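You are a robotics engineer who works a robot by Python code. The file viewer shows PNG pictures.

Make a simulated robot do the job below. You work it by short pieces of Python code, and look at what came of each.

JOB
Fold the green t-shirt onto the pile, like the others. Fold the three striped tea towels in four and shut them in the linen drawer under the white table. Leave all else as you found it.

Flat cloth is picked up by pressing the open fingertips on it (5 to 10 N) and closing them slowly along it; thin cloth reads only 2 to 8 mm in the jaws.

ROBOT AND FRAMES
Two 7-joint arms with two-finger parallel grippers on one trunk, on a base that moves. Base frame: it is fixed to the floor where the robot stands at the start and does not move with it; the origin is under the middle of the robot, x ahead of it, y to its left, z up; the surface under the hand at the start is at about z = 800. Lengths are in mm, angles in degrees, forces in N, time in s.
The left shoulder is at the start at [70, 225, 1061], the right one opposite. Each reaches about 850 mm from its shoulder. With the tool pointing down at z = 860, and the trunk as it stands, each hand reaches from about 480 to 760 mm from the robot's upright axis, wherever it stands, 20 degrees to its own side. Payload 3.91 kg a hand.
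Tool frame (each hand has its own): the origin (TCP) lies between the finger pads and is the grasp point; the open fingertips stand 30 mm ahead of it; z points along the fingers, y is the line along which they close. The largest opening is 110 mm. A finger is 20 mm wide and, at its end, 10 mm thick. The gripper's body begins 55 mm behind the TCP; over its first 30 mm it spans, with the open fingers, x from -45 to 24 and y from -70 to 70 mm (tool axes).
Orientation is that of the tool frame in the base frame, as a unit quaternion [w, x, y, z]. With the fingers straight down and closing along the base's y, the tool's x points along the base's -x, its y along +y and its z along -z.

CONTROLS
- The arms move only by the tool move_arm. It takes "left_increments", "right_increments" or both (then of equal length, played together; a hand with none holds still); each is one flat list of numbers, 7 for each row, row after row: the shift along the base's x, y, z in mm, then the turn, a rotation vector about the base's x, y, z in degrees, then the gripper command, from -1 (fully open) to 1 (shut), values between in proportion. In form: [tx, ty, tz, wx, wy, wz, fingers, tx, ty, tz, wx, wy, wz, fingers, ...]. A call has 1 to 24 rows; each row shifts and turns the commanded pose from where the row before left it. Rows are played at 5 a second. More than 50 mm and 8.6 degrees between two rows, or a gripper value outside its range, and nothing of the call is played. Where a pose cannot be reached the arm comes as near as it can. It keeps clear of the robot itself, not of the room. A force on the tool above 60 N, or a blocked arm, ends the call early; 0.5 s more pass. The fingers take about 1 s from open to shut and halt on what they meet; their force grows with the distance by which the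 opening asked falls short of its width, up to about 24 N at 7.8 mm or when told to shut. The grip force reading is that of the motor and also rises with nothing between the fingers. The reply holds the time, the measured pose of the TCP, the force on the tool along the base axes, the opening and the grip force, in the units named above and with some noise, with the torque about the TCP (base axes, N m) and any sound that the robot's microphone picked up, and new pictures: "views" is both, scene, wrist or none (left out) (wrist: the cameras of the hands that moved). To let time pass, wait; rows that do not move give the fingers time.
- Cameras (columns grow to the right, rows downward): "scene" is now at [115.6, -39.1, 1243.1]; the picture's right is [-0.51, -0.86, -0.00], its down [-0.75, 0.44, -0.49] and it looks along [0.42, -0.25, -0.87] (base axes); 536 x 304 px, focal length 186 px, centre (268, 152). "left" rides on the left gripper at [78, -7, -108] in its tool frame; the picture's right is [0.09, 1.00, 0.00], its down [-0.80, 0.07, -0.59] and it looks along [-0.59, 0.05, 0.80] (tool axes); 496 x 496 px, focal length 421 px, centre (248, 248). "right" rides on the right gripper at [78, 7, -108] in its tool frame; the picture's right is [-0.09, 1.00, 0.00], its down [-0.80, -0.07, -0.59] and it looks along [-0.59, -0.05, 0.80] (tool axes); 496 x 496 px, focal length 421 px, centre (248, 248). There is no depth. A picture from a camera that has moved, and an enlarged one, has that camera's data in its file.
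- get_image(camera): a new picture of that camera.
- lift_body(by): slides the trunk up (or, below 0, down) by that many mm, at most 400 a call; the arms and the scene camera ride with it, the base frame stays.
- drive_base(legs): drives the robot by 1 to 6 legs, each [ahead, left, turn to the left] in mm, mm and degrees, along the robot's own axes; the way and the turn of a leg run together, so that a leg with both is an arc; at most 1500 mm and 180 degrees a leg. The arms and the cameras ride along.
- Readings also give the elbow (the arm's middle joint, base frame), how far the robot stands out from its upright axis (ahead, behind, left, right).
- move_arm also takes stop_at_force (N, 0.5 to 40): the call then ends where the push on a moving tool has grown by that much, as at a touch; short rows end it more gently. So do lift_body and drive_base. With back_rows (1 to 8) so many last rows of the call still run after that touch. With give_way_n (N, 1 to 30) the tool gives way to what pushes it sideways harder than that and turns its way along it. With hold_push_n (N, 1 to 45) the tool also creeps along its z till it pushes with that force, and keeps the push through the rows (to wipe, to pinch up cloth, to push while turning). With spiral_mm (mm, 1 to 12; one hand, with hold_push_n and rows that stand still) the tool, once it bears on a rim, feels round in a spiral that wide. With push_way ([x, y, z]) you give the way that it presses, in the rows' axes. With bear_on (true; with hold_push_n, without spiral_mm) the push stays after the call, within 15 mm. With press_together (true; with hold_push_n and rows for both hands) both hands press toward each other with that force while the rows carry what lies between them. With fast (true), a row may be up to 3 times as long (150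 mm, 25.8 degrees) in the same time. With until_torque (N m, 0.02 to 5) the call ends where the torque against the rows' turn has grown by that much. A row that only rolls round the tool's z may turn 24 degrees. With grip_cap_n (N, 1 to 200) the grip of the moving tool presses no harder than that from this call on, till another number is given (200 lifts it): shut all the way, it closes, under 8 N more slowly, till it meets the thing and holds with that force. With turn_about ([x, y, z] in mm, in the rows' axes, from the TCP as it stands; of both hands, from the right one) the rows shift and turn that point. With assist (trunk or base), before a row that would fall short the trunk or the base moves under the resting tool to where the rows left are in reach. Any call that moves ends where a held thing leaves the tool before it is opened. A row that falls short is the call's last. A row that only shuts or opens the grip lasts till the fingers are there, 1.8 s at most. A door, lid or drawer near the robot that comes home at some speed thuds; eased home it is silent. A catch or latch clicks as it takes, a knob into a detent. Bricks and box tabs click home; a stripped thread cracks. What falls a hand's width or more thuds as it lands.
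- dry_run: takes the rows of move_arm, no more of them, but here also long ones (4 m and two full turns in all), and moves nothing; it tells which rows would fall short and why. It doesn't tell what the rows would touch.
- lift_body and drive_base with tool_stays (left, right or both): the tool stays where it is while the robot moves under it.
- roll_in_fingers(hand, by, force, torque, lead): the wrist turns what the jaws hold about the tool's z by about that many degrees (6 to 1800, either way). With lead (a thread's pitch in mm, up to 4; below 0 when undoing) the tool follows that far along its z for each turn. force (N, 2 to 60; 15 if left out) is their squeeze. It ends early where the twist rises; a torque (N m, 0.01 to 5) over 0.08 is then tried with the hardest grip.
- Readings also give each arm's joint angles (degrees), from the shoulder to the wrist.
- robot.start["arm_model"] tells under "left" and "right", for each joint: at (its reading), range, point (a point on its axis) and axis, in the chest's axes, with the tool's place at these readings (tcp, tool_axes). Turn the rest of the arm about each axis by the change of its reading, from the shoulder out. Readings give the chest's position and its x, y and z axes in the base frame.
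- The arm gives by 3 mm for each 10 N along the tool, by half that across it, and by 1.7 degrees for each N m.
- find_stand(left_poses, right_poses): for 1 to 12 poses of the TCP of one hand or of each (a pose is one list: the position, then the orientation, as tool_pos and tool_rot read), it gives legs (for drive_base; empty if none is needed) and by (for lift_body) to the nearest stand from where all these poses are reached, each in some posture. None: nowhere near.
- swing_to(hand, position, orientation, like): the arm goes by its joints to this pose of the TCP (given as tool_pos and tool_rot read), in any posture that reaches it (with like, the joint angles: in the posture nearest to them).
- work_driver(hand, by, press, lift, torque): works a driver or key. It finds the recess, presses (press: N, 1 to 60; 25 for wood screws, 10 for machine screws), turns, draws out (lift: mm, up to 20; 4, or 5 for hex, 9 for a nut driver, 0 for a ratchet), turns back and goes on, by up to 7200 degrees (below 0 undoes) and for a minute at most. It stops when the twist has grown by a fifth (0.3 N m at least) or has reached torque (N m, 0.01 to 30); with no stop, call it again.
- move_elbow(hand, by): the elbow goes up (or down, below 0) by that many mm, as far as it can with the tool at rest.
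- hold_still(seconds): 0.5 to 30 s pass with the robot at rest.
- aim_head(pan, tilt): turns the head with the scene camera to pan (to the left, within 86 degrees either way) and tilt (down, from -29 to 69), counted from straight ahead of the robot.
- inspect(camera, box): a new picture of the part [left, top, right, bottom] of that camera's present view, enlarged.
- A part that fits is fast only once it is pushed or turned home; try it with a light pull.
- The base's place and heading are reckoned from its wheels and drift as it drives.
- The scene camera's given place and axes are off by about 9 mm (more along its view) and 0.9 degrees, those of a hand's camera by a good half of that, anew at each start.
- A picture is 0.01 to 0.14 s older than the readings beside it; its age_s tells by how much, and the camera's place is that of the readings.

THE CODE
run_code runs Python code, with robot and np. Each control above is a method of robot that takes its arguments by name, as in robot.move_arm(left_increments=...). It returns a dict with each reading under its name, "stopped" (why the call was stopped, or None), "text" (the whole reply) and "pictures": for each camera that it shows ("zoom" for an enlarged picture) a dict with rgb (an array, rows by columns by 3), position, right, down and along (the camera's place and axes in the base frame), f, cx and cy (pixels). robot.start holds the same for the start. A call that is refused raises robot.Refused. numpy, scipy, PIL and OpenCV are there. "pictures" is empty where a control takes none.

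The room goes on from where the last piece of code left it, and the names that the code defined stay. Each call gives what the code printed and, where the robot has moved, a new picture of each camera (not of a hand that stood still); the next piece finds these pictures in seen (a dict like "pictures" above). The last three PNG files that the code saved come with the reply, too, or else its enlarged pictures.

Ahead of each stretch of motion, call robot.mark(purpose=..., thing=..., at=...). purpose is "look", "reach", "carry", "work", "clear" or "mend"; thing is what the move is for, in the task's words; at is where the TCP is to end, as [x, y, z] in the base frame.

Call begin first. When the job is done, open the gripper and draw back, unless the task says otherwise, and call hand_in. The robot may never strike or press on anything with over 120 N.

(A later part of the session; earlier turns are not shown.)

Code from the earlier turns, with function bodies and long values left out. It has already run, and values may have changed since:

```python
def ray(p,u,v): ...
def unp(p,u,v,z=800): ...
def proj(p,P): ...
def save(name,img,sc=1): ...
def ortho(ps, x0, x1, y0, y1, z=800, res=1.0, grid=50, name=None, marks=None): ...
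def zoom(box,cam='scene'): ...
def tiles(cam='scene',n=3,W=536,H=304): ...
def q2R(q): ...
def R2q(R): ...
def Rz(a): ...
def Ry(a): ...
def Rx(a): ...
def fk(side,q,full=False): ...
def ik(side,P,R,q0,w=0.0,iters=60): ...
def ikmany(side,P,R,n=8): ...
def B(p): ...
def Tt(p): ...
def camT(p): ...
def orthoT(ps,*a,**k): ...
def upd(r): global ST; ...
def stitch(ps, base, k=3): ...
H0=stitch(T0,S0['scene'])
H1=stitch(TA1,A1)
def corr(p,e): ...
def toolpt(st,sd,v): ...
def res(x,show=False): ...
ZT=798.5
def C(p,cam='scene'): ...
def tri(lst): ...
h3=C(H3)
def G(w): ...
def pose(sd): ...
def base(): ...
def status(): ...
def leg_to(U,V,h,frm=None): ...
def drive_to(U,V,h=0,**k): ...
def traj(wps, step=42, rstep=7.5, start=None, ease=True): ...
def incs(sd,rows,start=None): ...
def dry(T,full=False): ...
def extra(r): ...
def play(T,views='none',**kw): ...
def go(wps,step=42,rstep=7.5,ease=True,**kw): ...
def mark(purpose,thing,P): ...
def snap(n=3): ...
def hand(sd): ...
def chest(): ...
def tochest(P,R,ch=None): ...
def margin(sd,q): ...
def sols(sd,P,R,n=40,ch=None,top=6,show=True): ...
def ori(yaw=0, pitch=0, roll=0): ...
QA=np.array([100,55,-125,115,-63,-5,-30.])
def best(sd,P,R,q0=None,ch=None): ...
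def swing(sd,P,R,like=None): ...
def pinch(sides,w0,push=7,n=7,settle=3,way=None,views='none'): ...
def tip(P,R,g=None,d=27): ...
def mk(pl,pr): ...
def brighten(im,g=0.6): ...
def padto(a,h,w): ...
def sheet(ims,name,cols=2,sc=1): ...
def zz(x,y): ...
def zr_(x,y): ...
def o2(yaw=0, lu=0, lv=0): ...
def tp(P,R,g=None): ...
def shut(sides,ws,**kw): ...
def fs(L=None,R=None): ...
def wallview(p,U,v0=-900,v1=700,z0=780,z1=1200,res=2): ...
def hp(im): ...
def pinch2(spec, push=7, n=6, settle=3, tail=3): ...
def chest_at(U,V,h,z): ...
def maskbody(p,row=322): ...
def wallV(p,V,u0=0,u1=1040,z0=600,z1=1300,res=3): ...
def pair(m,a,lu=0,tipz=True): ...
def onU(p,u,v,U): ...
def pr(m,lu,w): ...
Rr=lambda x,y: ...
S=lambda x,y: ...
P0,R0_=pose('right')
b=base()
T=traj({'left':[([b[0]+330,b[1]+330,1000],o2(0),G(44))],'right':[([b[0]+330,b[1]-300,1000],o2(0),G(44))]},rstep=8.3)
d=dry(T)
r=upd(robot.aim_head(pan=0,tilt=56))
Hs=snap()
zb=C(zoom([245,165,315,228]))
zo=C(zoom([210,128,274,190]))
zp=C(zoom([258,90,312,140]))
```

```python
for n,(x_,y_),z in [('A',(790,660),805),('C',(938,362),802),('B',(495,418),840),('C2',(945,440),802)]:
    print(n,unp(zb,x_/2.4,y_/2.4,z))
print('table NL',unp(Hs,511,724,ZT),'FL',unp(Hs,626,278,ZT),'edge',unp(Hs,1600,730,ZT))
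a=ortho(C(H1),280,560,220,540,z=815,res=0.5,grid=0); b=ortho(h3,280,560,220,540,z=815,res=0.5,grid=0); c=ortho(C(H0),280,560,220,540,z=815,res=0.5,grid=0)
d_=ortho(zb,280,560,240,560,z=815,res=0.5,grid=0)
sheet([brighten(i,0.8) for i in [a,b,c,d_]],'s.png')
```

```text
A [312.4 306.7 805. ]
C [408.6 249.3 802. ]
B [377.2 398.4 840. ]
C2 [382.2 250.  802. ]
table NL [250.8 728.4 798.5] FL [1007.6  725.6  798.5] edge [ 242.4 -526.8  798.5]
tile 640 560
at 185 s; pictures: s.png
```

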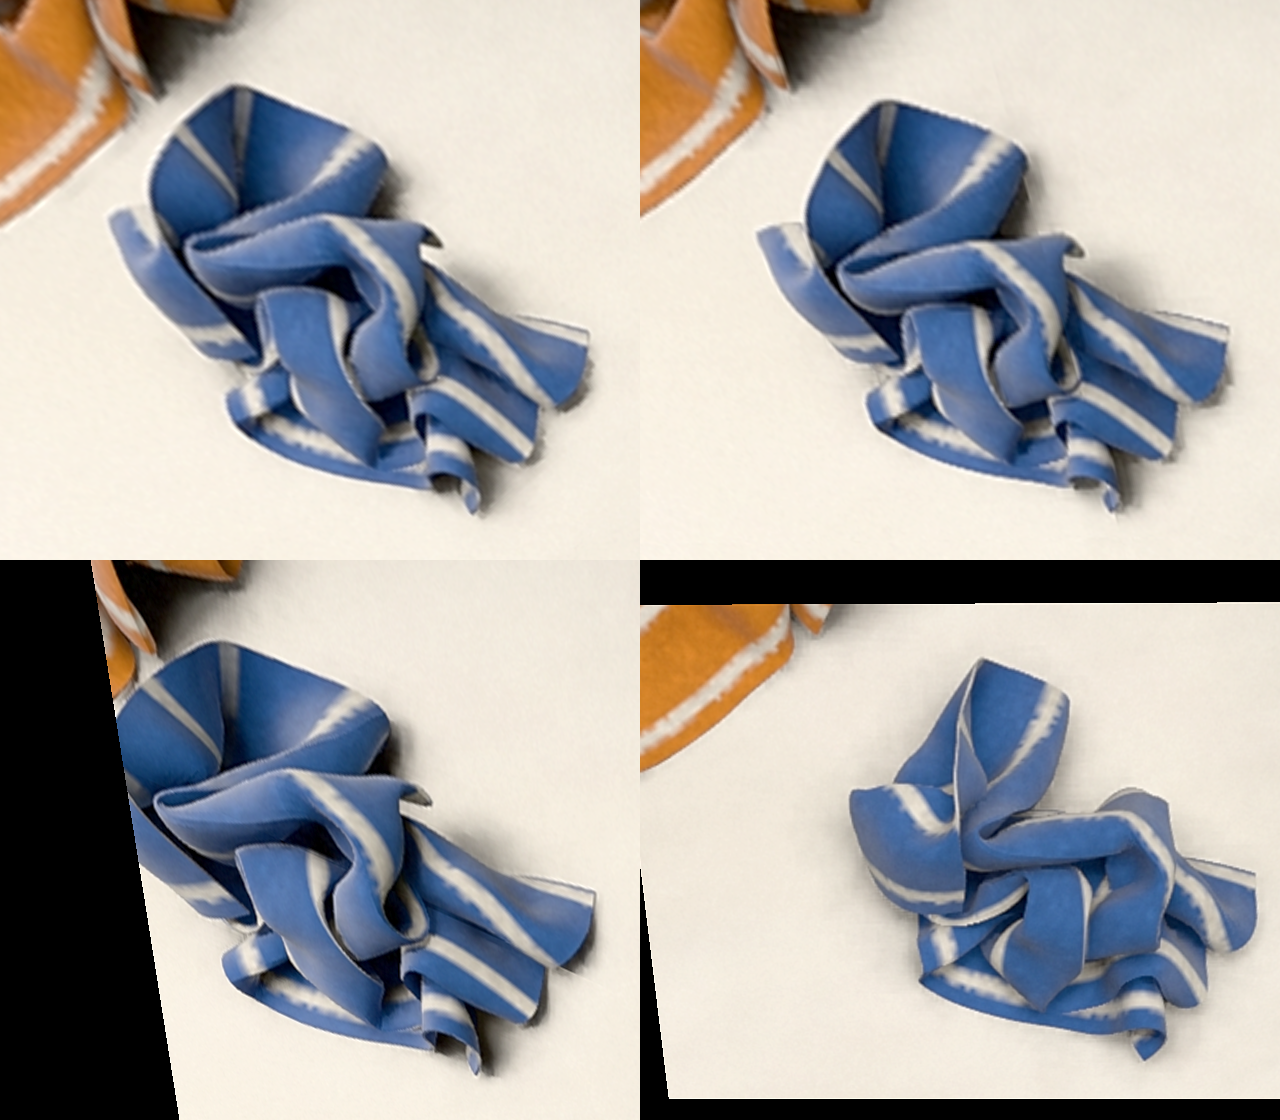

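```python
RA=o2(180,18); RC=o2(0,-8)
def chk(U,V,h,z,lst):
    ch=chest_at(U,V,h,z)
    for sd,(P,R,_) in lst:
        p,r=tochest(P,R,ch); bq=None
        for j7 in [-120,0,120]:
            for s in [QA,QA+[-20,0,25,0,-10,0,0],QA+[0,-25,0,-50,0,10,0],QA+[-30,-20,0,0,20,-30,0]]:
                s=s.copy(); s[6]=j7; q,ok=ik(sd,p,r,s)
                if ok and q[2]<-50 and (bq is None or margin(sd,q)>margin(sd,bq)): bq=q
        print((U,V,h),sd,np.round(P),None if bq is None else (np.round(bq).astype(int),round(margin(sd,bq))))
for U,V,h in [(42,401,0),(0,250,0),(-20,200,10)]:
    chk(U,V,h,1315,[('left',tp([322,305,802],RA)),('right',tp([398,260,800],RC))])
```

```text
(42, 401, 0) left [313. 305. 831.] (array([ 19,   5, -74,  93, -56, -87, 130]), 28)
(42, 401, 0) right [402. 260. 830.] (array([  80,   31, -123,   99,  -57,   -6,  -23]), 24)
(0, 250, 0) left [313. 305. 831.] (array([ 25,  32, -73, 110, -63, -72, 136]), 21)
(0, 250, 0) right [402. 260. 830.] (array([  80,    2, -122,   76,  -58,    5,  -14]), 25)
(-20, 200, 10) left [313. 305. 831.] (array([ 45,  31, -89, 106, -60, -58, 137]), 24)
(-20, 200, 10) right [402. 260. 830.] (array([  80,    6, -121,   75,  -57,    6,   -9]), 26)
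at 185 s; pictures: none, as the robot has not moved
```

```python
mark('reach','blue striped tea towel',[313,305,831])
T=traj({'left':[tp([325,520,960],o2(90,8),G(40)),tp([300,312,865],RA)],'right':[tp([400,190,930],o2(0,-4),G(36)),tp([408,258,862],RC)]},rstep=8.4)
d=dry(T)
if 'every row' in d['text']: play(T)
status()
hl=hand('left'); hr=hand('right')
```

```text
dry 23 rows: left hand would fall short: row 18, 19, 20, 21, 22, 23 (row 18: joint 5, 7 at its end (1 is at the shoulder); short by 3.0 mm and 1.0 degrees; another posture of the arm reaches the last pose; with assist the robot looks for a place from which the rows are in reach)
left P [365.4 734.  999.7] z [-0.    0.01 -1.  ] y [ 0.01 -1.   -0.01] w 43.8 gf 0.1 F [0.7 2.3 1.6] q [  93   85 -105  129  -81   -7  -46]
right P [ 372.5  103.5 1000.6] z [ 0.  0. -1.] y [ 0.01 -1.    0.  ] w 43.8 gf 0.1 F [0.4 1.2 0.9] q [ 78  78 -88 130 -84  -8 -39]
base [ 42.3 401.3   0. ] chest z 1315.3 t 184.7 stopped None
at 185 s; pictures: scene
```

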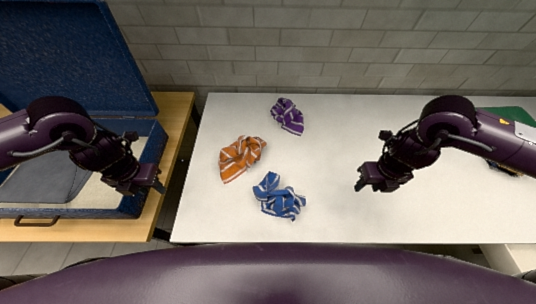

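```python
for yw,lu in [(165,18),(155,18),(145,18),(135,15)]:
    RA=o2(yw,lu)
    T=traj({'left':[tp([335,520,960],o2(yw/2,8),G(40)),tp([300,312,865],RA),tp([322,305,802],RA)],'right':[tp([400,190,930],o2(0,-4),G(36)),tp([408,258,862],RC),tp([398,260,800],RC)]},rstep=8.4)
    print(yw); d=dry(T)
    if 'every row' in d['text']: break
```

```text
165
dry 23 rows: left hand would fall short: row 18, 19, 20, 21 (row 18: joint 5, 7 at its end (1 is at the shoulder); short by 8.0 mm and 3.0 degrees; another posture of the arm reaches the last pose; with assist the robot looks for a place from which the rows are in reach)
155
dry 22 rows: left hand would fall short: row 18, 19, 20 (row 18: joint 5, 7 at its end (1 is at the shoulder); short by 4.0 mm and 2.0 degrees; another posture of the arm reaches the last pose; with assist the robot looks for a place from which the rows are in reach)
145
dry 20 rows: left hand would fall short: row 18 (row 18: joint 5, 7 at its end (1 is at the shoulder); short by 11.0 mm and 4.0 degrees; another posture of the arm reaches the last pose; with assist the robot looks for a place from which the rows are in reach)
135
dry 19 rows: every row is in reach
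at 185 s; pictures: scene
```

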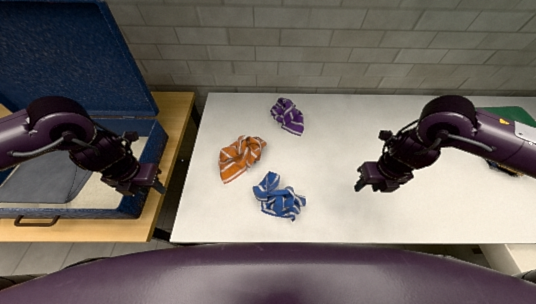

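```python
r=drive_to(10,235,0); extra(r)
for yw,lu in [(180,18),(165,18),(150,18)]:
    RA=o2(yw,lu)
    W={'left':[tp([315,440,940],o2(yw/2,8),G(40)),tp([300,312,865],RA),tp([322,305,802],RA)],'right':[tp([390,140,930],o2(0,-4),G(36)),tp([408,258,862],RC),tp([398,260,800],RC)]}
    print(yw); d=dry(traj(W,rstep=8.4))
    if 'every row' in d['text']:
        play(traj({k:v[:2] for k,v in W.items()},rstep=8.4)); break
status()
hl=hand('left'); hr=hand('right')
```

```text
180
dry 25 rows: left hand would fall short: row 21, 22 (row 21: joint 5, 7 at its end (1 is at the shoulder); short by 13.0 mm and 8.0 degrees; another posture of the arm reaches the last pose; with assist the robot looks for a place from which the rows are in reach)
165
dry 23 rows: every row is in reach
>> left joints allow a turn about the tool's z of: [360.0, 0.0] | right joints allow a turn about the tool's z of: [190.0, -180.0]
left P [291.9 314.2 892.3] z [ 0.31 -0.   -0.95] y [0.25 0.97 0.08] w 40.6 gf 0.0 F [-0.8  3.3  1.6] q [  62   29 -104  125  -84  -54  173]
right P [412.1 259.1 891.4] z [-0.14  0.   -0.99] y [ 0. -1. -0.] w 36.8 gf 0.0 F [0.1 0.5 0.4] q [  82    4 -112   81  -69    4  -12]
base [ 12.2 233.7  -0.3] chest z 1315.4 t 191.9 stopped None
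at 192 s; pictures: scene, right, left
```

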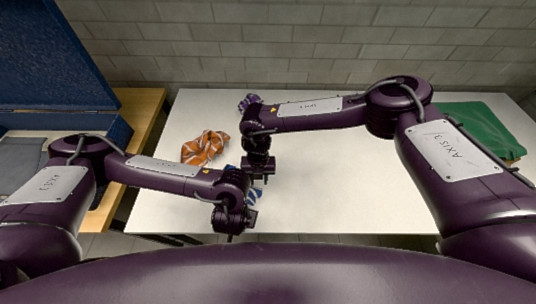

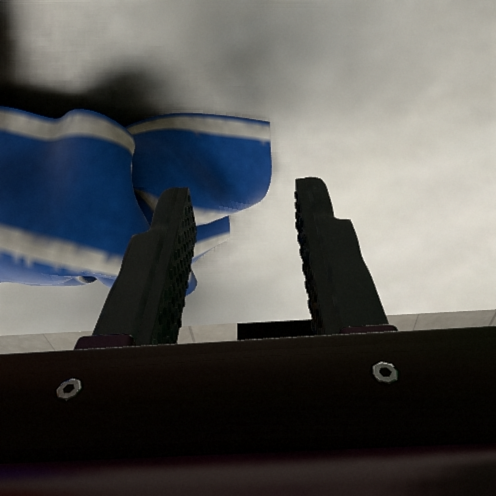

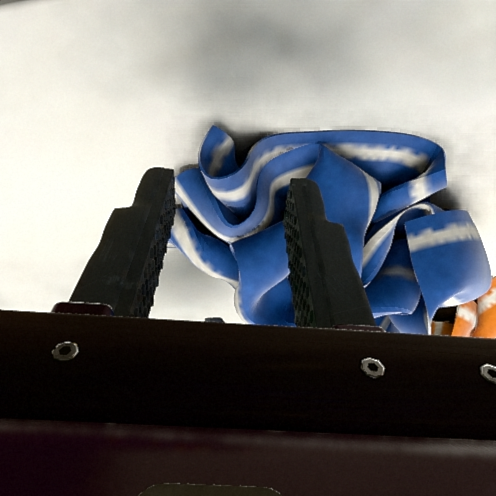

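```python
zl=C(zoom([150,95,330,275],'left'),'left'); zr=C(zoom([110,80,310,280],'right'),'right')
sheet([brighten(zl['rgb'],0.8),brighten(zr['rgb'],0.6)],'s.png',sc=1.3)
print('A',tri([(zb,(790/2.4,660/2.4)),(hl,(215,123))]), tri([(h3,(521,584)),(hl,(215,123))]))
print('C',tri([(zb,(938/2.4,362/2.4)),(hr,(271,122))]), tri([(h3,(591,506)),(hr,(271,122))]))
print(unp(hr,271,122,801),unp(hr,268,195,801),unp(hl,215,123,803))
```

```text
tile 496 496
A (array([313. , 305.4, 801.8]), [1.1, 1.7]) (array([307.6, 305.7, 808.8]), [0.1, 0.3])
C (array([409. , 247.4, 800.1]), [1.9, 3.2]) (array([406.1, 249.8, 799.6]), [4.0, 9.2])
[409.  245.9 801. ] [366.7 249.6 801. ] [312.2 304.8 803. ]
at 192 s; pictures: s.png
```

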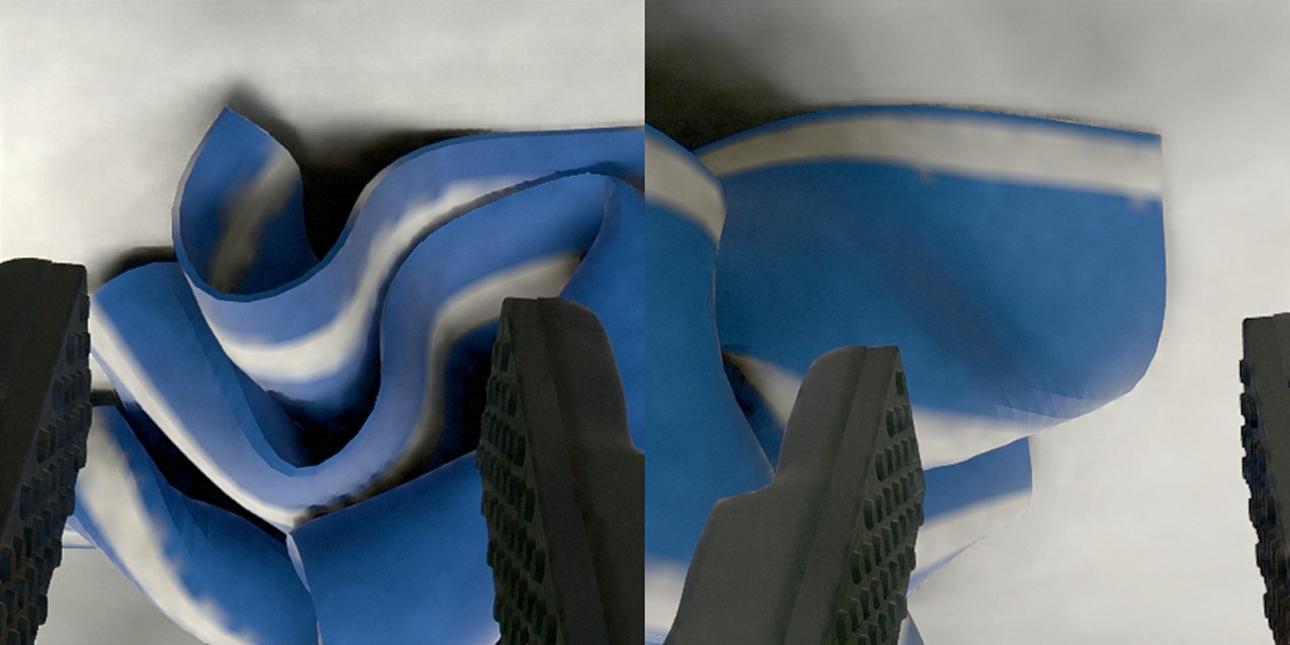

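```python
RA=o2(165,18); RC=o2(0,-8,2)
mark('reach','blue striped tea towel',[307,306,831])
T=traj({'left':[tp([308,306,830],RA,G(32)),tp([315,306,804],RA)],'right':[tp([402,256,830],RC,G(32)),tp([398,256,804],RC)]},step=18)
d=dry(T)
if 'every row' in d['text']:
    play(T); status()
    a=hand('left'); b=hand('right')
    pinch2({'left':(32,[0,0,0]),'right':(32,[0,11,0])},push=6,n=5); status()
    sheet([brighten(a['rgb'][60:330,100:400],0.7),brighten(b['rgb'][60:330,100:400],0.6)],'s.png',sc=1.5)
```

```text
dry 5 rows: every row is in reach
>> left joints allow a turn about the tool's z of: [360.0, -220.0] | right joints allow a turn about the tool's z of: [200.0, -180.0]
left P [305.2 305.4 833.2] z [ 0.31  0.   -0.95] y [0.25 0.97 0.08] w 31.7 gf 0.1 F [1.5 1.3 2. ] q [  62   27 -113  115  -63  -56  157]
right P [402.7 253.8 833.9] z [-0.14  0.03 -0.99] y [-0.   -1.   -0.03] w 33.9 gf 0.1 F [0.3 1.4 0.5] q [  76    4 -115   77  -62    0  -16]
base [ 12.2 233.7  -0.3] chest z 1314.4 t 193.3 stopped None
>> left joints allow a turn about the tool's z of: [360.0, -220.0] | right joints allow a turn about the tool's z of: [200.0, -180.0]
left P [304.7 303.5 831.9] z [ 0.3  -0.   -0.95] y [0.25 0.97 0.08] w 1.9 gf 23.8 F [-3.8 -0.6  4.5] q [  62   28 -113  114  -63  -55  156]
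right P [402.  264.5 832.3] z [-0.13  0.03 -0.99] y [-0.   -1.   -0.03] w 2.2 gf 23.9 F [ 0.3 -0.3  6.6] q [  76    2 -115   75  -62    0  -15]
base [ 12.2 233.7  -0.3] chest z 1314.4 t 195.7 stopped None
tile 300 270
at 196 s; pictures: scene, right, left, s.png
```

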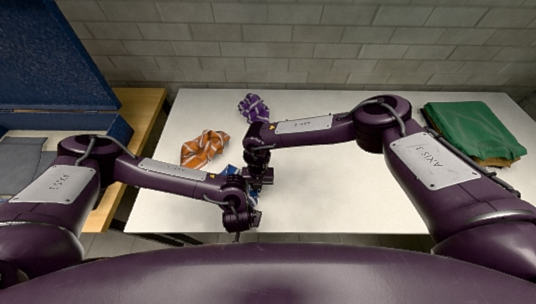

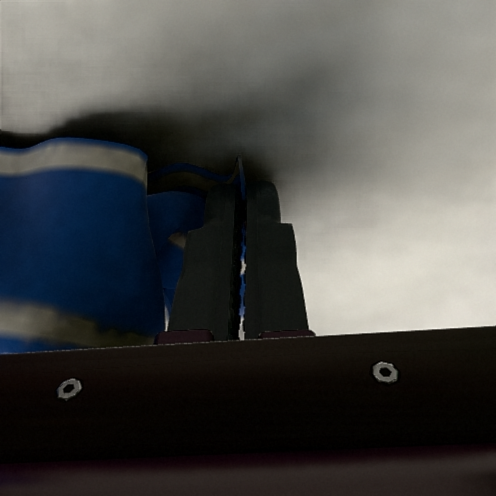

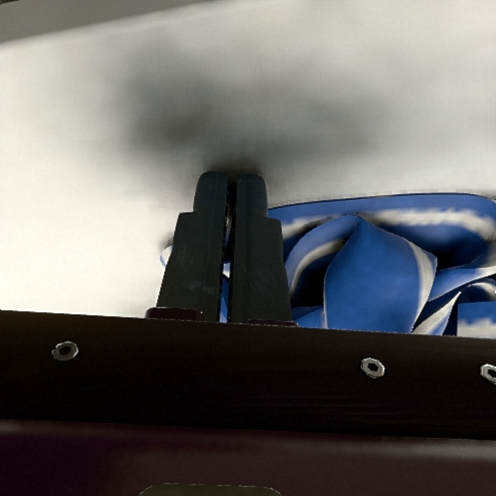

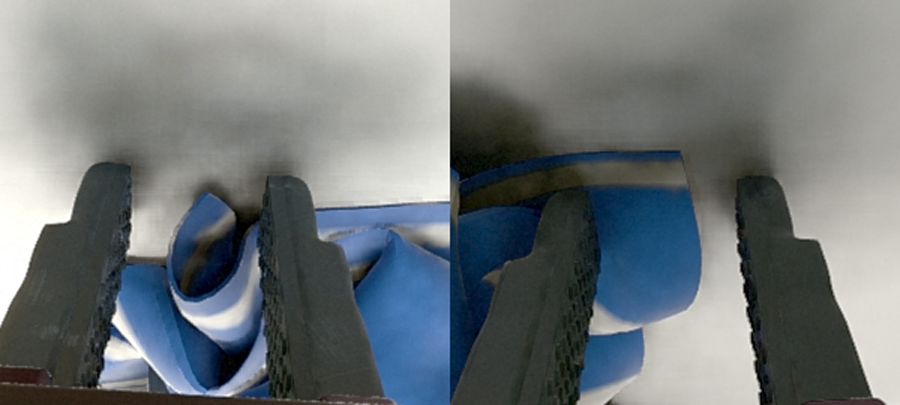

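```python
mark('work','blue striped tea towel',[400,320,1050])
T=traj({'left':[tp([320,308,860],o2(158,14)),tp([370,325,950],o2(130,6)),tp([420,330,1030],o2(105,0))],
        'right':[tp([402,258,860],o2(-12,-6)),tp([435,205,950],o2(-45,-3)),tp([460,150,1030],o2(-75,0))]},step=30)
d=dry(T)
if 'every row' in d['text']: play(T)
status()
Hs=snap(); save('s.png',Hs['rgb'][200:760,450:1200],1.3)
```

```text
dry 12 rows: every row is in reach
>> left joints allow a turn about the tool's z of: [280.0, -70.0] | right joints allow a turn about the tool's z of: [110.0, -250.0]
left P [ 421.8  330.9 1058.4] z [ 0. -0. -1.] y [0.97 0.25 0.  ] w 1.0 gf 23.9 F [ 0.5  1.  -0.5] q [ 113   30 -114  115  -71   12   98]
right P [ 460.   150.8 1057.9] z [-0.  0. -1.] y [-0.97 -0.26  0.  ] w 2.2 gf 24.3 F [1.  0.1 0.2] q [ 110   25 -113  104  -72   14   63]
base [ 12.2 233.7  -0.3] chest z 1314.3 t 198.7 stopped None
at 199 s; pictures: scene, right, left, s.png
```

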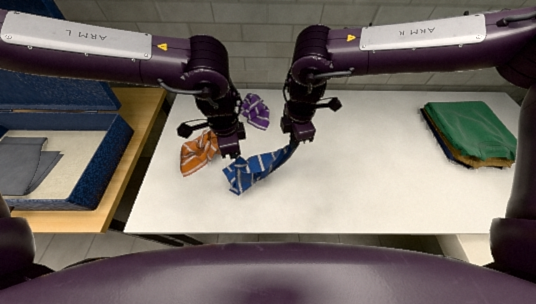

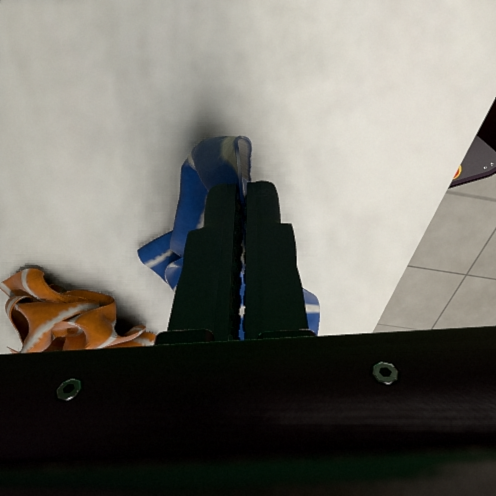

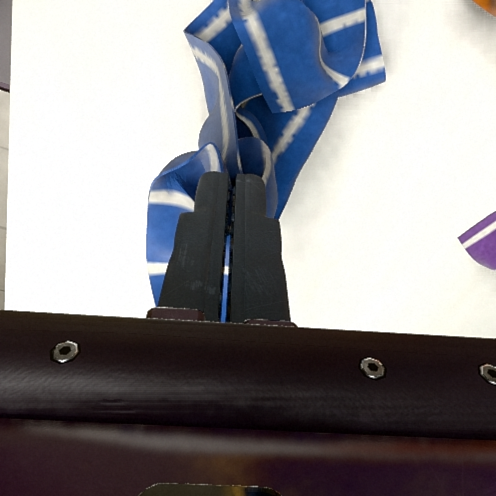

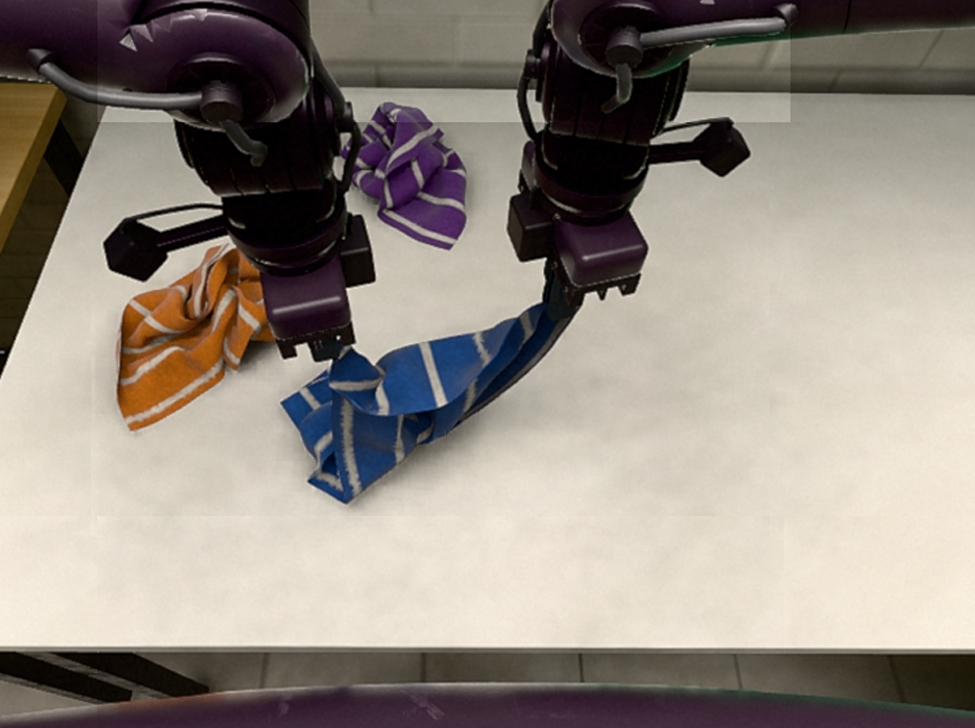

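```python
T=traj({'left':[tp([470,345,1085],o2(90,8))],'right':[tp([470,65,1085],o2(-90,8))]},step=25)
d=dry(T)
if 'every row' in d['text']: play(T)
upd(robot.lift_body(by=125)); status()
Hs=snap(); save('s.png',Hs['rgb'][200:760,450:1200],1.3)
```

```text
dry 6 rows: every row is in reach
>> left joints allow a turn about the tool's z of: [260.0, -90.0] | right joints allow a turn about the tool's z of: [100.0, -250.0]
left P [ 466.3  344.4 1239.3] z [ 0.14 -0.   -0.99] y [0.99 0.   0.14] w 1.0 gf 23.6 F [-0.5  1.8 -1.5] q [ 121   32 -114  114  -72   12   80]
right P [ 465.8   65.2 1239. ] z [ 0.14 -0.   -0.99] y [-0.99  0.   -0.14] w 2.2 gf 23.9 F [-0.7  0.1 -1.2] q [ 122   41 -116  116  -73   11   72]
base [ 12.2 233.7  -0.3] chest z 1439.3 t 203.6 stopped None
at 205 s; pictures: scene, right, left, s.png
```

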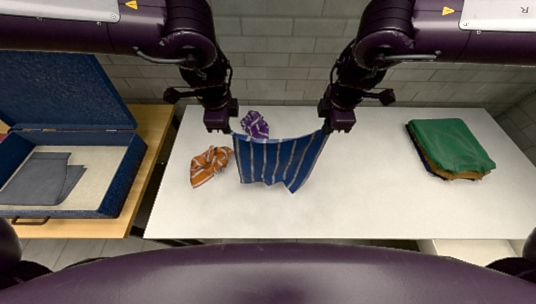

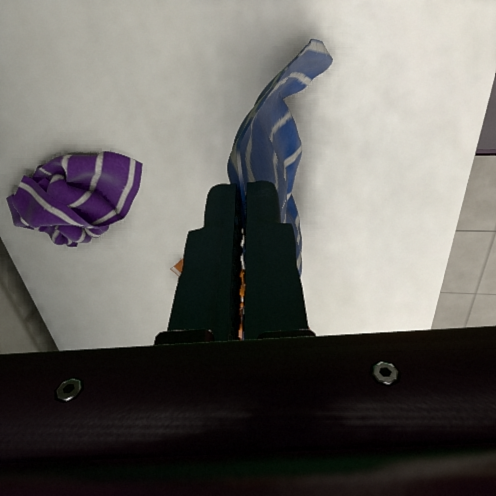

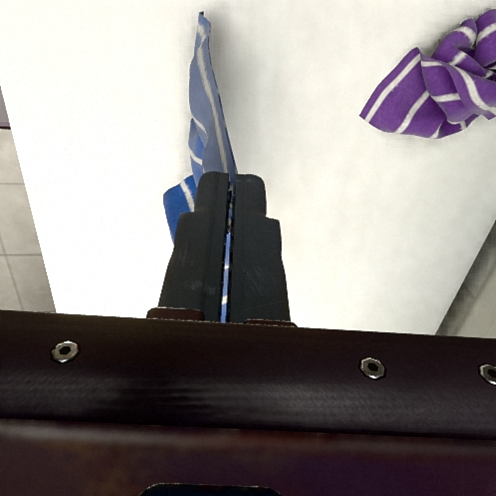

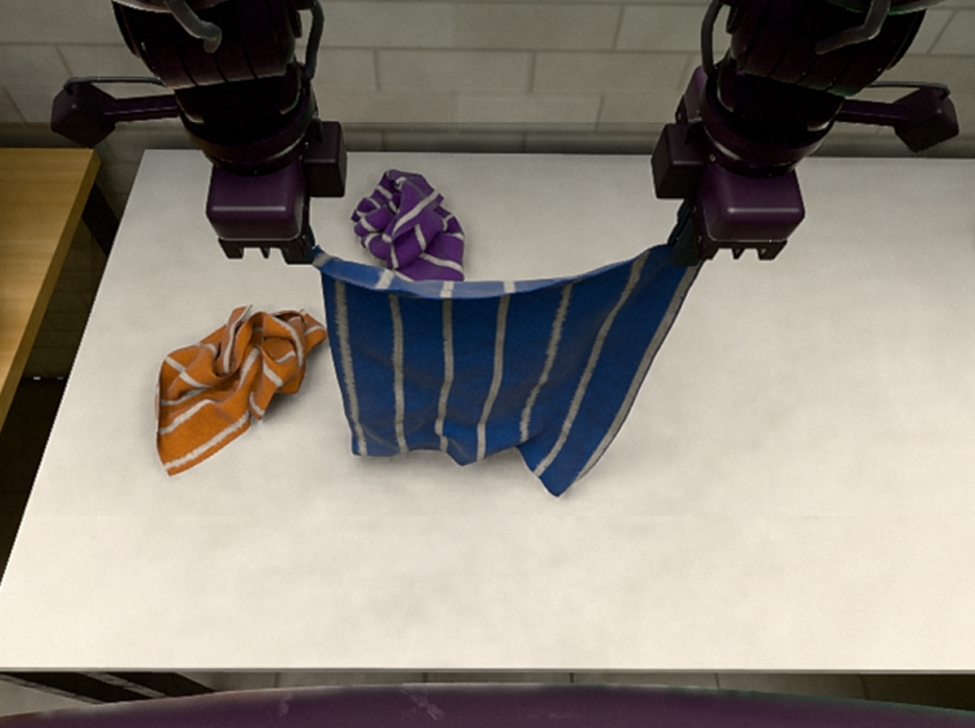

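```python
hl=hand('left'); hr=hand('right')
S=lambda x,y:(450+x/1.3,200+y/1.3)
print(tri([(Hs,S(354,456)),(hl,(202,12))]), tri([(Hs,S(559,496)),(hr,(333,60))]), tri([(Hs,S(559,496)),(hr,(312,39))]))
E=np.array([onU(Hs,*S(x,y),462) for x,y in [(312,262),(345,280),(382,288),(447,297),(510,293),(570,277),(640,255),(672,243)]]); print(E, np.linalg.norm(np.diff(E,axis=0),axis=1))
zl=zoom([130,0,300,200],'left'); zr=zoom([180,20,370,210],'right'); zs=zoom([205,110,345,200])
sheet([zl['rgb'],brighten(zr['rgb']),brighten(zs['rgb'],0.7)],'s.png',cols=3)
```

```text
(array([482.2, 350.4, 804.1]), [0.8, 1.2]) (array([431. , 106.9, 804. ]), [0.1, 0.1]) (array([457.1,  95.7, 732.1]), [0.2, 0.3])
[[ 462.   335.9 1207.1]
 [ 462.   314.6 1185.4]
 [ 462.   287.6 1175.4]
 [ 462.   238.  1163.7]
 [ 462.   189.3 1169.3]
 [ 462.   145.7 1190. ]
 [ 462.    98.9 1216.5]
 [ 462.    79.3 1230. ]] [30.4 28.8 51.  49.  48.3 53.8 23.8]
tile 536 496
at 205 s; pictures: s.png
```

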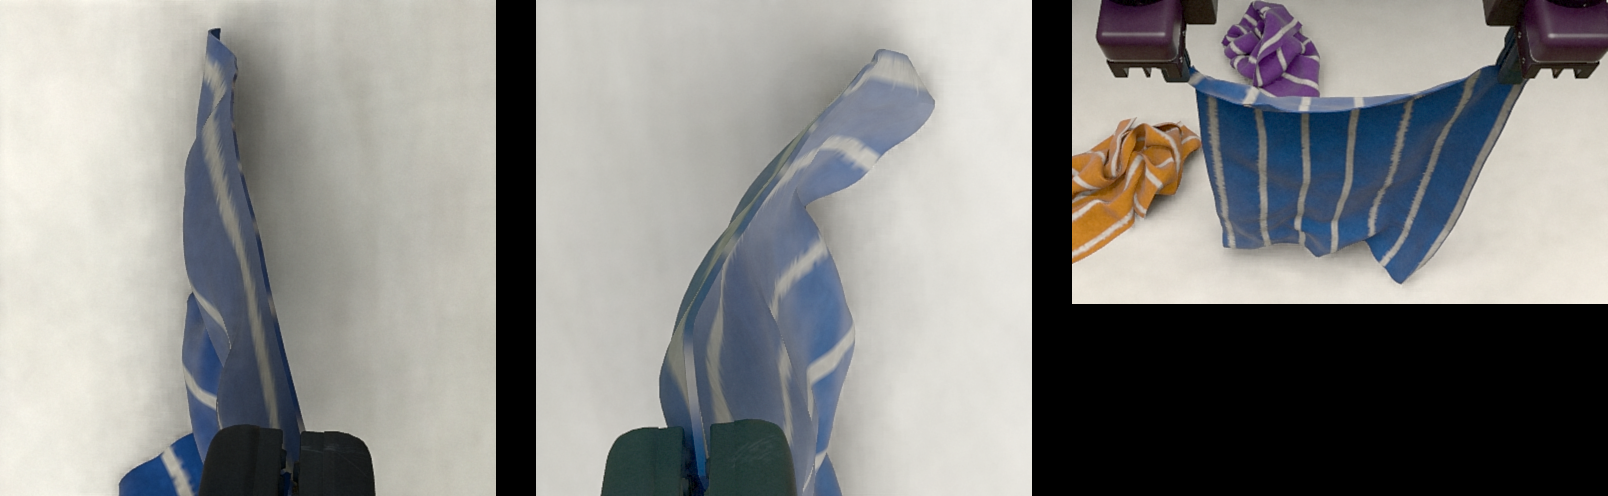

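```python
mark('carry','blue striped tea towel',[400,190,1300])
b=base()
for lu in [15,25,35,45]:
    T=traj({'left':[tp([440,b[1]+140,1285],o2(90,lu))],'right':[tp([440,b[1]-160,1272],o2(-90,lu))]},step=25)
    d=dry(T)
    if 'every row' in d['text']: play(T); break
r=drive_to(-60,20,0); extra(r); status()
Hs=snap(); save('s.png',Hs['rgb'][100:760,450:1200],1.3)
```

```text
dry 5 rows: every row is in reach
>> left joints allow a turn about the tool's z of: [260.0, -90.0] | right joints allow a turn about the tool's z of: [90.0, -260.0]
left P [ 358.1  153.5 1316.1] z [ 0.26  0.   -0.97] y [0.97 0.   0.26] w 1.0 gf 23.5 F [-0.9 -0.4  1.9] q [ 139   40 -116  126  -72   18   84]
right P [ 358.9 -145.1 1302.4] z [ 0.26  0.01 -0.97] y [-0.97 -0.   -0.26] w 2.2 gf 24.4 F [ 0.5  4.1 -0.7] q [ 137   44 -117  128  -72   16   81]
base [-62.   11.2  -0.2] chest z 1440.7 t 208.9 stopped None
at 212 s; pictures: scene, right, left, s.png
```

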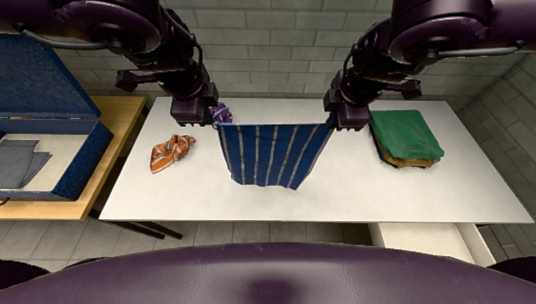

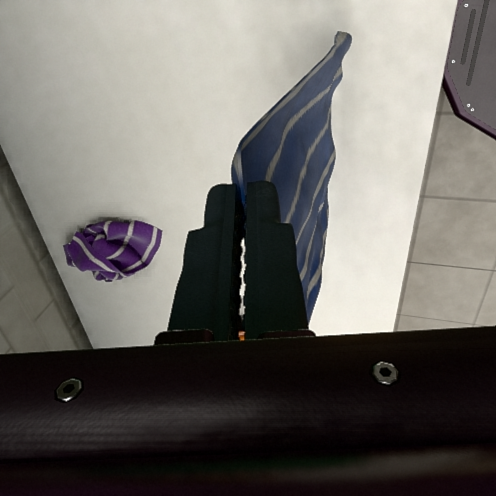

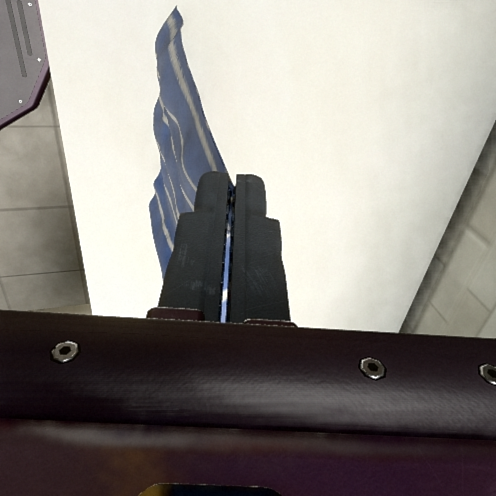

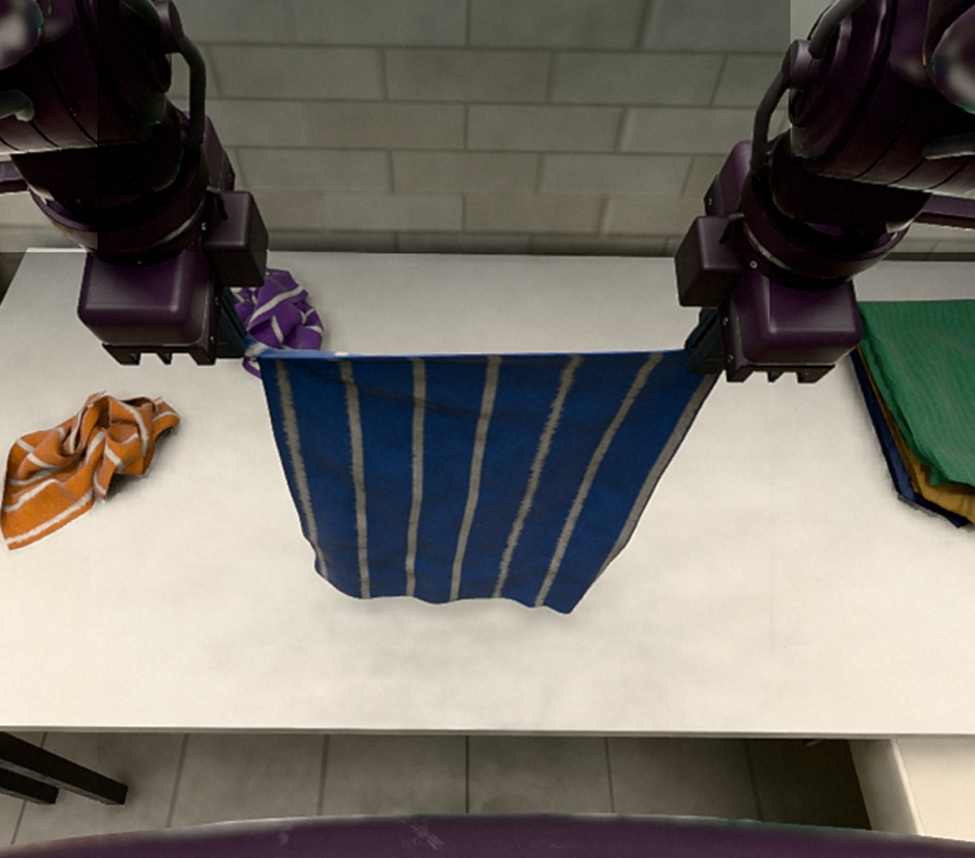

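```python
zl=C(zoom([120,0,260,140],'left'),'left'); zr=C(zoom([250,10,390,150],'right'),'right'); zs=C(zoom([222,158,322,198]))
sheet([zl['rgb'],brighten(zr['rgb']),brighten(zs['rgb'],0.6)],'s.png',cols=3)
hl=hand('left'); hr=hand('right')
S=lambda x,y:(450+x/1.3,100+y/1.3)
print(tri([(Hs,S(316,566)),(hl,(176,6))]), tri([(Hs,S(571,612)),(hr,(351,38))]))
```

```text
tile 536 496
(array([396. , 165.5, 892.8]), [0.8, 1.2]) (array([ 356.2, -114.9,  859.7]), [0.8, 1.1])
at 212 s; pictures: s.png
```

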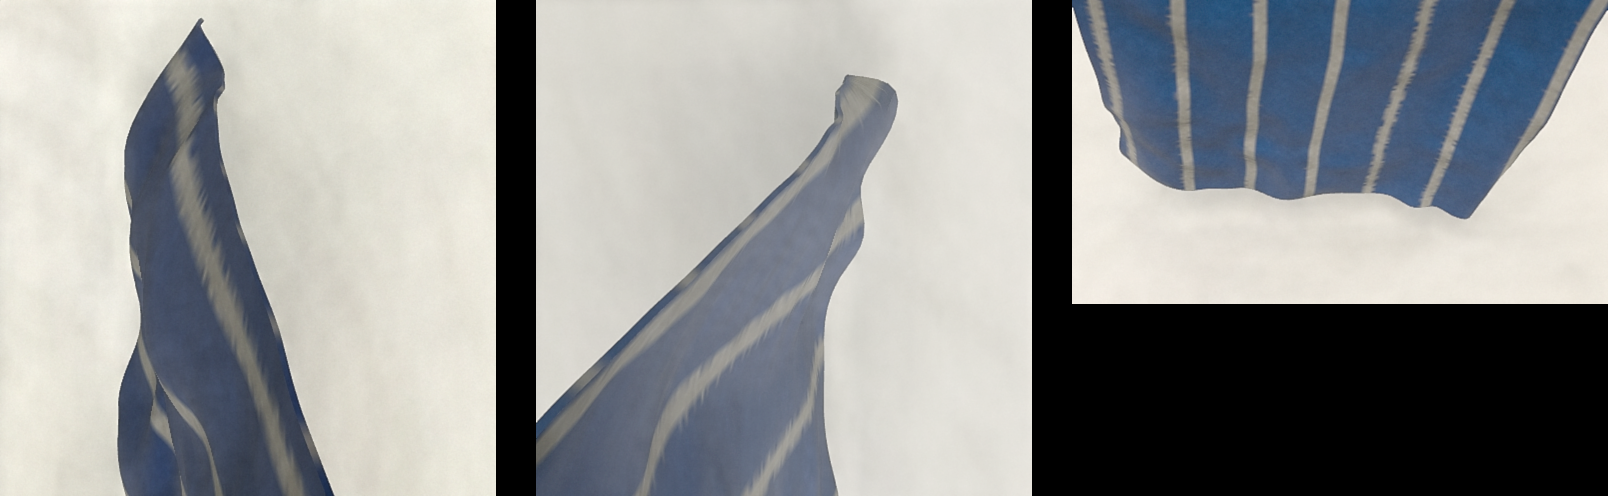

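```python
mark('work','blue striped tea towel',[350,150,960])
r=drive_to(60,11,0); extra(r); status()
PL,RL=pose('left'); PR,RR=pose('right'); VL=base()[1]+148; VR=VL-298.6
def two(U,z,lu,g=None,dzr=-13,dur=0,dv=0):
    return tp([U,VL+dv,z],o2(90,lu),g),tp([U+dur,VR+dv,z+dzr],o2(-90,lu),g)
def TW(W,**k): return traj({'left':[w[0] for w in W],'right':[w[1] for w in W]},**k)
W=[two(620,1285,22),two(680,1275,26),two(670,1245,26),two(615,1205,22),two(520,1130,18),two(420,1045,12),two(355,965,6),two(345,935,2)]
T=TW(W,step=34); d=dry(T)
if 'every row' in d['text']:
    play(TW(W[:2],step=34)); play(TW(W[2:],step=32)); status()
    Hs=snap(); _=ortho(Hs,250,800,-300,300,z=800,res=0.7,name='o.png')
```

```text
left P [ 481.8  157.6 1315.3] z [ 0.26 -0.   -0.97] y [0.97 0.01 0.26] w 1.0 gf 23.8 F [ 1.6 -1.7  0.7] q [ 139   40 -116  127  -72   18   84]
right P [ 484.1 -139.8 1302.7] z [ 0.26  0.02 -0.97] y [-0.97 -0.01 -0.26] w 2.2 gf 23.6 F [-0.7  3.2 -1.7] q [ 137   44 -117  128  -72   16   81]
base [56.5 15.   0.2] chest z 1440.6 t 213.7 stopped None
dry 21 rows: every row is in reach
>> left joints allow a turn about the tool's z of: [250.0, -120.0] | right joints allow a turn about the tool's z of: [120.0, -240.0]
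>> left joints allow a turn about the tool's z of: [250.0, -110.0] | right joints allow a turn about the tool's z of: [110.0, -250.0]
left P [343.7 162.6 965.2] z [ 0.04 -0.   -1.  ] y [ 1.   -0.    0.04] w 1.0 gf 23.8 F [ 0.7 -2.8  0.6] q [  77   38 -125  119  -54  -31   74]
right P [ 344.1 -135.6  952.1] z [ 0.04 -0.   -1.  ] y [-1.    0.   -0.04] w 2.2 gf 23.8 F [0.6 3.1 0.9] q [  75   39 -126  117  -52  -32   72]
base [56.4 15.1  0.2] chest z 1440.9 t 220.1 stopped None
at 220 s; pictures: scene, right, left, o.png
```

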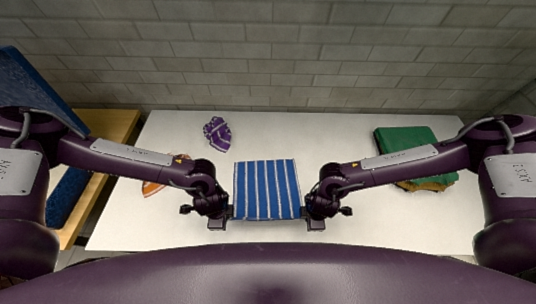

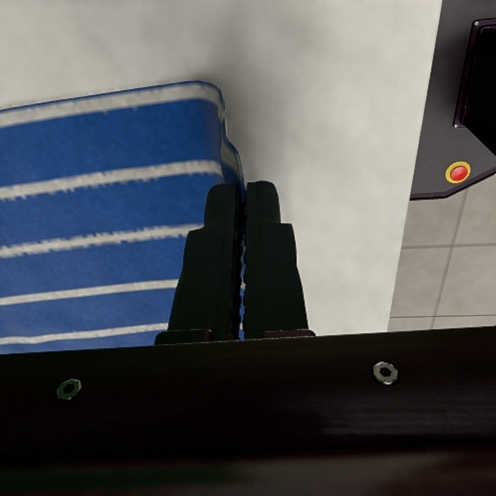

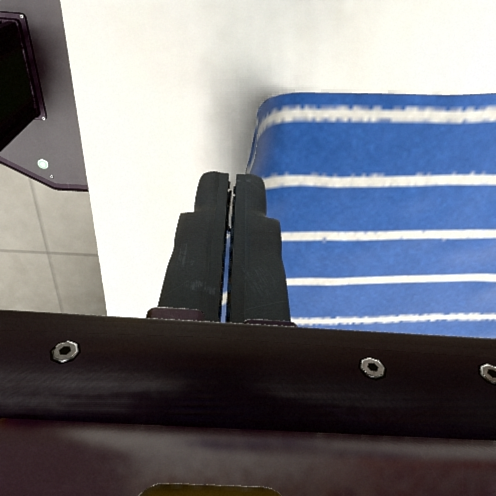

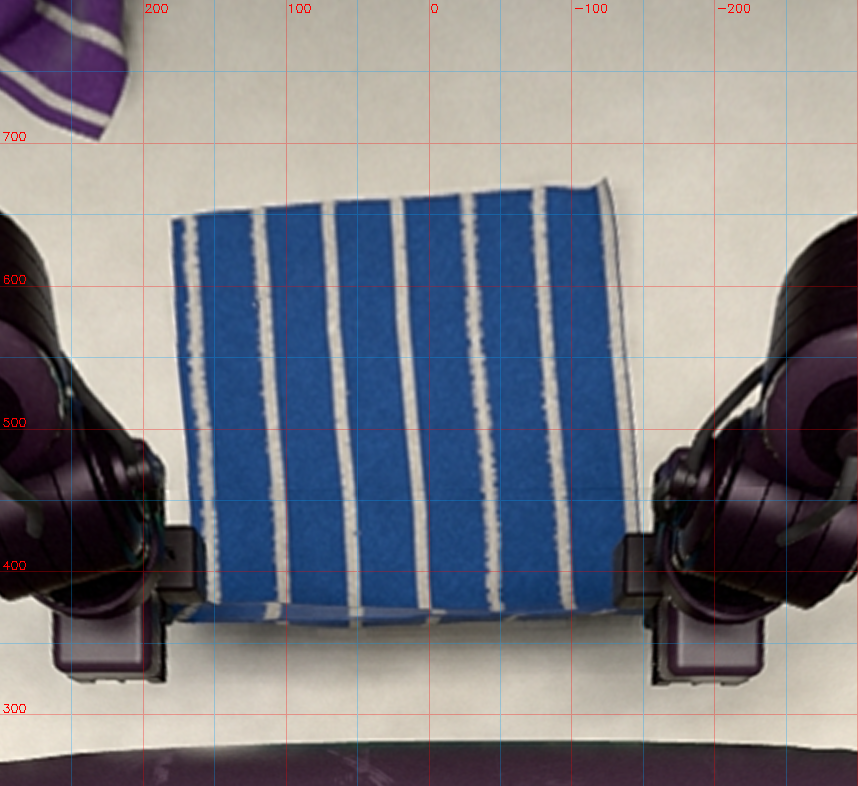

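```python
mark('work','blue striped tea towel',[640,180,840])
W=[two(380,915,-4,dv=2),two(440,895,-10,dv=8,dur=3)]
T=TW(W,step=32); d=dry(T); play(T)
b=base(); r=drive_to(b[0]+110,b[1],0); extra(r)
W=[two(590,868,-16,dv=16,dur=6,dzr=-8),two(618,840,-20,dv=18,dur=6,dzr=-5)]
T=TW(W,step=25); d=dry(T)
if 'every row' in d['text']: play(T)
status()
Hs=snap(); _=ortho(Hs,350,800,-250,300,z=802,res=0.6,name='o.png')
```

```text
dry 5 rows: every row is in reach
>> left joints allow a turn about the tool's z of: [240.0, -120.0] | right joints allow a turn about the tool's z of: [130.0, -240.0]
dry 5 rows: every row is in reach
>> left joints allow a turn about the tool's z of: [230.0, -160.0] | right joints allow a turn about the tool's z of: [140.0, -230.0]
off right [ 5.1  2.1 -1.6]
left P [631.9 180.9 866.8] z [-0.35 -0.01 -0.94] y [ 0.94 -0.   -0.35] w 1.0 gf 23.8 F [ 0.  -3.3 -0.3] q [  66    6 -128   39  -61   26   40]
right P [ 639.3 -115.5  861.6] z [-0.35  0.   -0.94] y [-0.94 -0.    0.35] w 2.2 gf 24.2 F [2.  3.3 0.1] q [  63   -3 -131   26  -62   32   40]
base [165.7  11.4   0.2] chest z 1440.5 t 224.9 stopped None
at 225 s; pictures: scene, right, left, o.png
```

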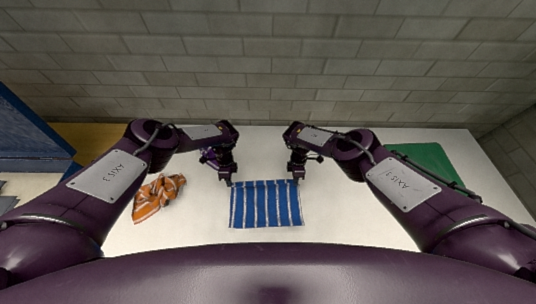

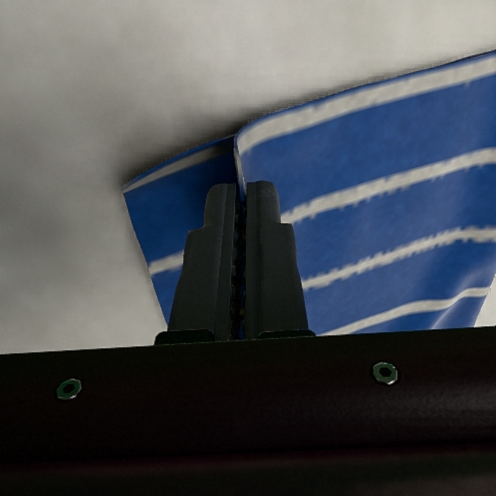

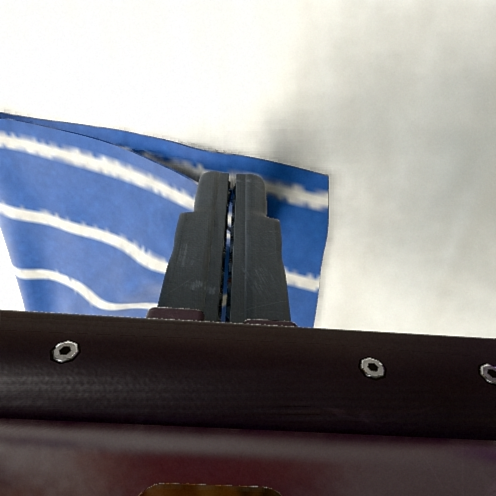

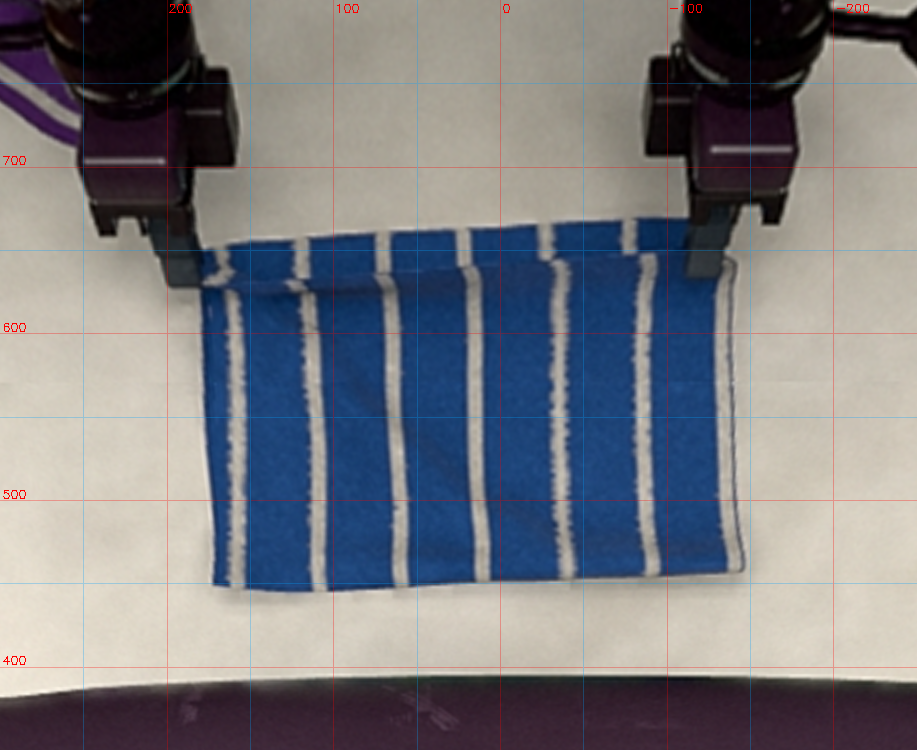

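```python
T=traj({'left':[tp([632,185,822],o2(90,-15)),tp([639,186,810],o2(90,-12))],'right':[tp([636,-111,820],o2(-90,-14)),tp([642,-110,808],o2(-90,-10))]},step=12)
d=dry(T)
if 'every row' in d['text']: play(T)
status()
Hs=snap(); a=ortho(Hs,420,720,-200,250,z=802,res=0.6,name='o.png')
```

```text
dry 4 rows: every row is in reach
>> left joints allow a turn about the tool's z of: [230.0, -290.0] | right joints allow a turn about the tool's z of: [270.0, -230.0]
left P [645.  185.5 838.7] z [-0.21  0.   -0.98] y [ 0.98  0.01 -0.21] w 1.0 gf 24.1 F [-1.4 -2.1  0. ] q [  64    9 -126   41  -53   17   43]
right P [ 645.9 -110.6  838.3] z [-0.17 -0.01 -0.99] y [-0.99  0.    0.17] w 2.2 gf 23.7 F [1.  3.3 1.1] q [  63    5 -123   40  -54   12   44]
base [165.7  11.5   0.2] chest z 1440.5 t 226.3 stopped None
at 226 s; pictures: scene, right, left, o.png
```

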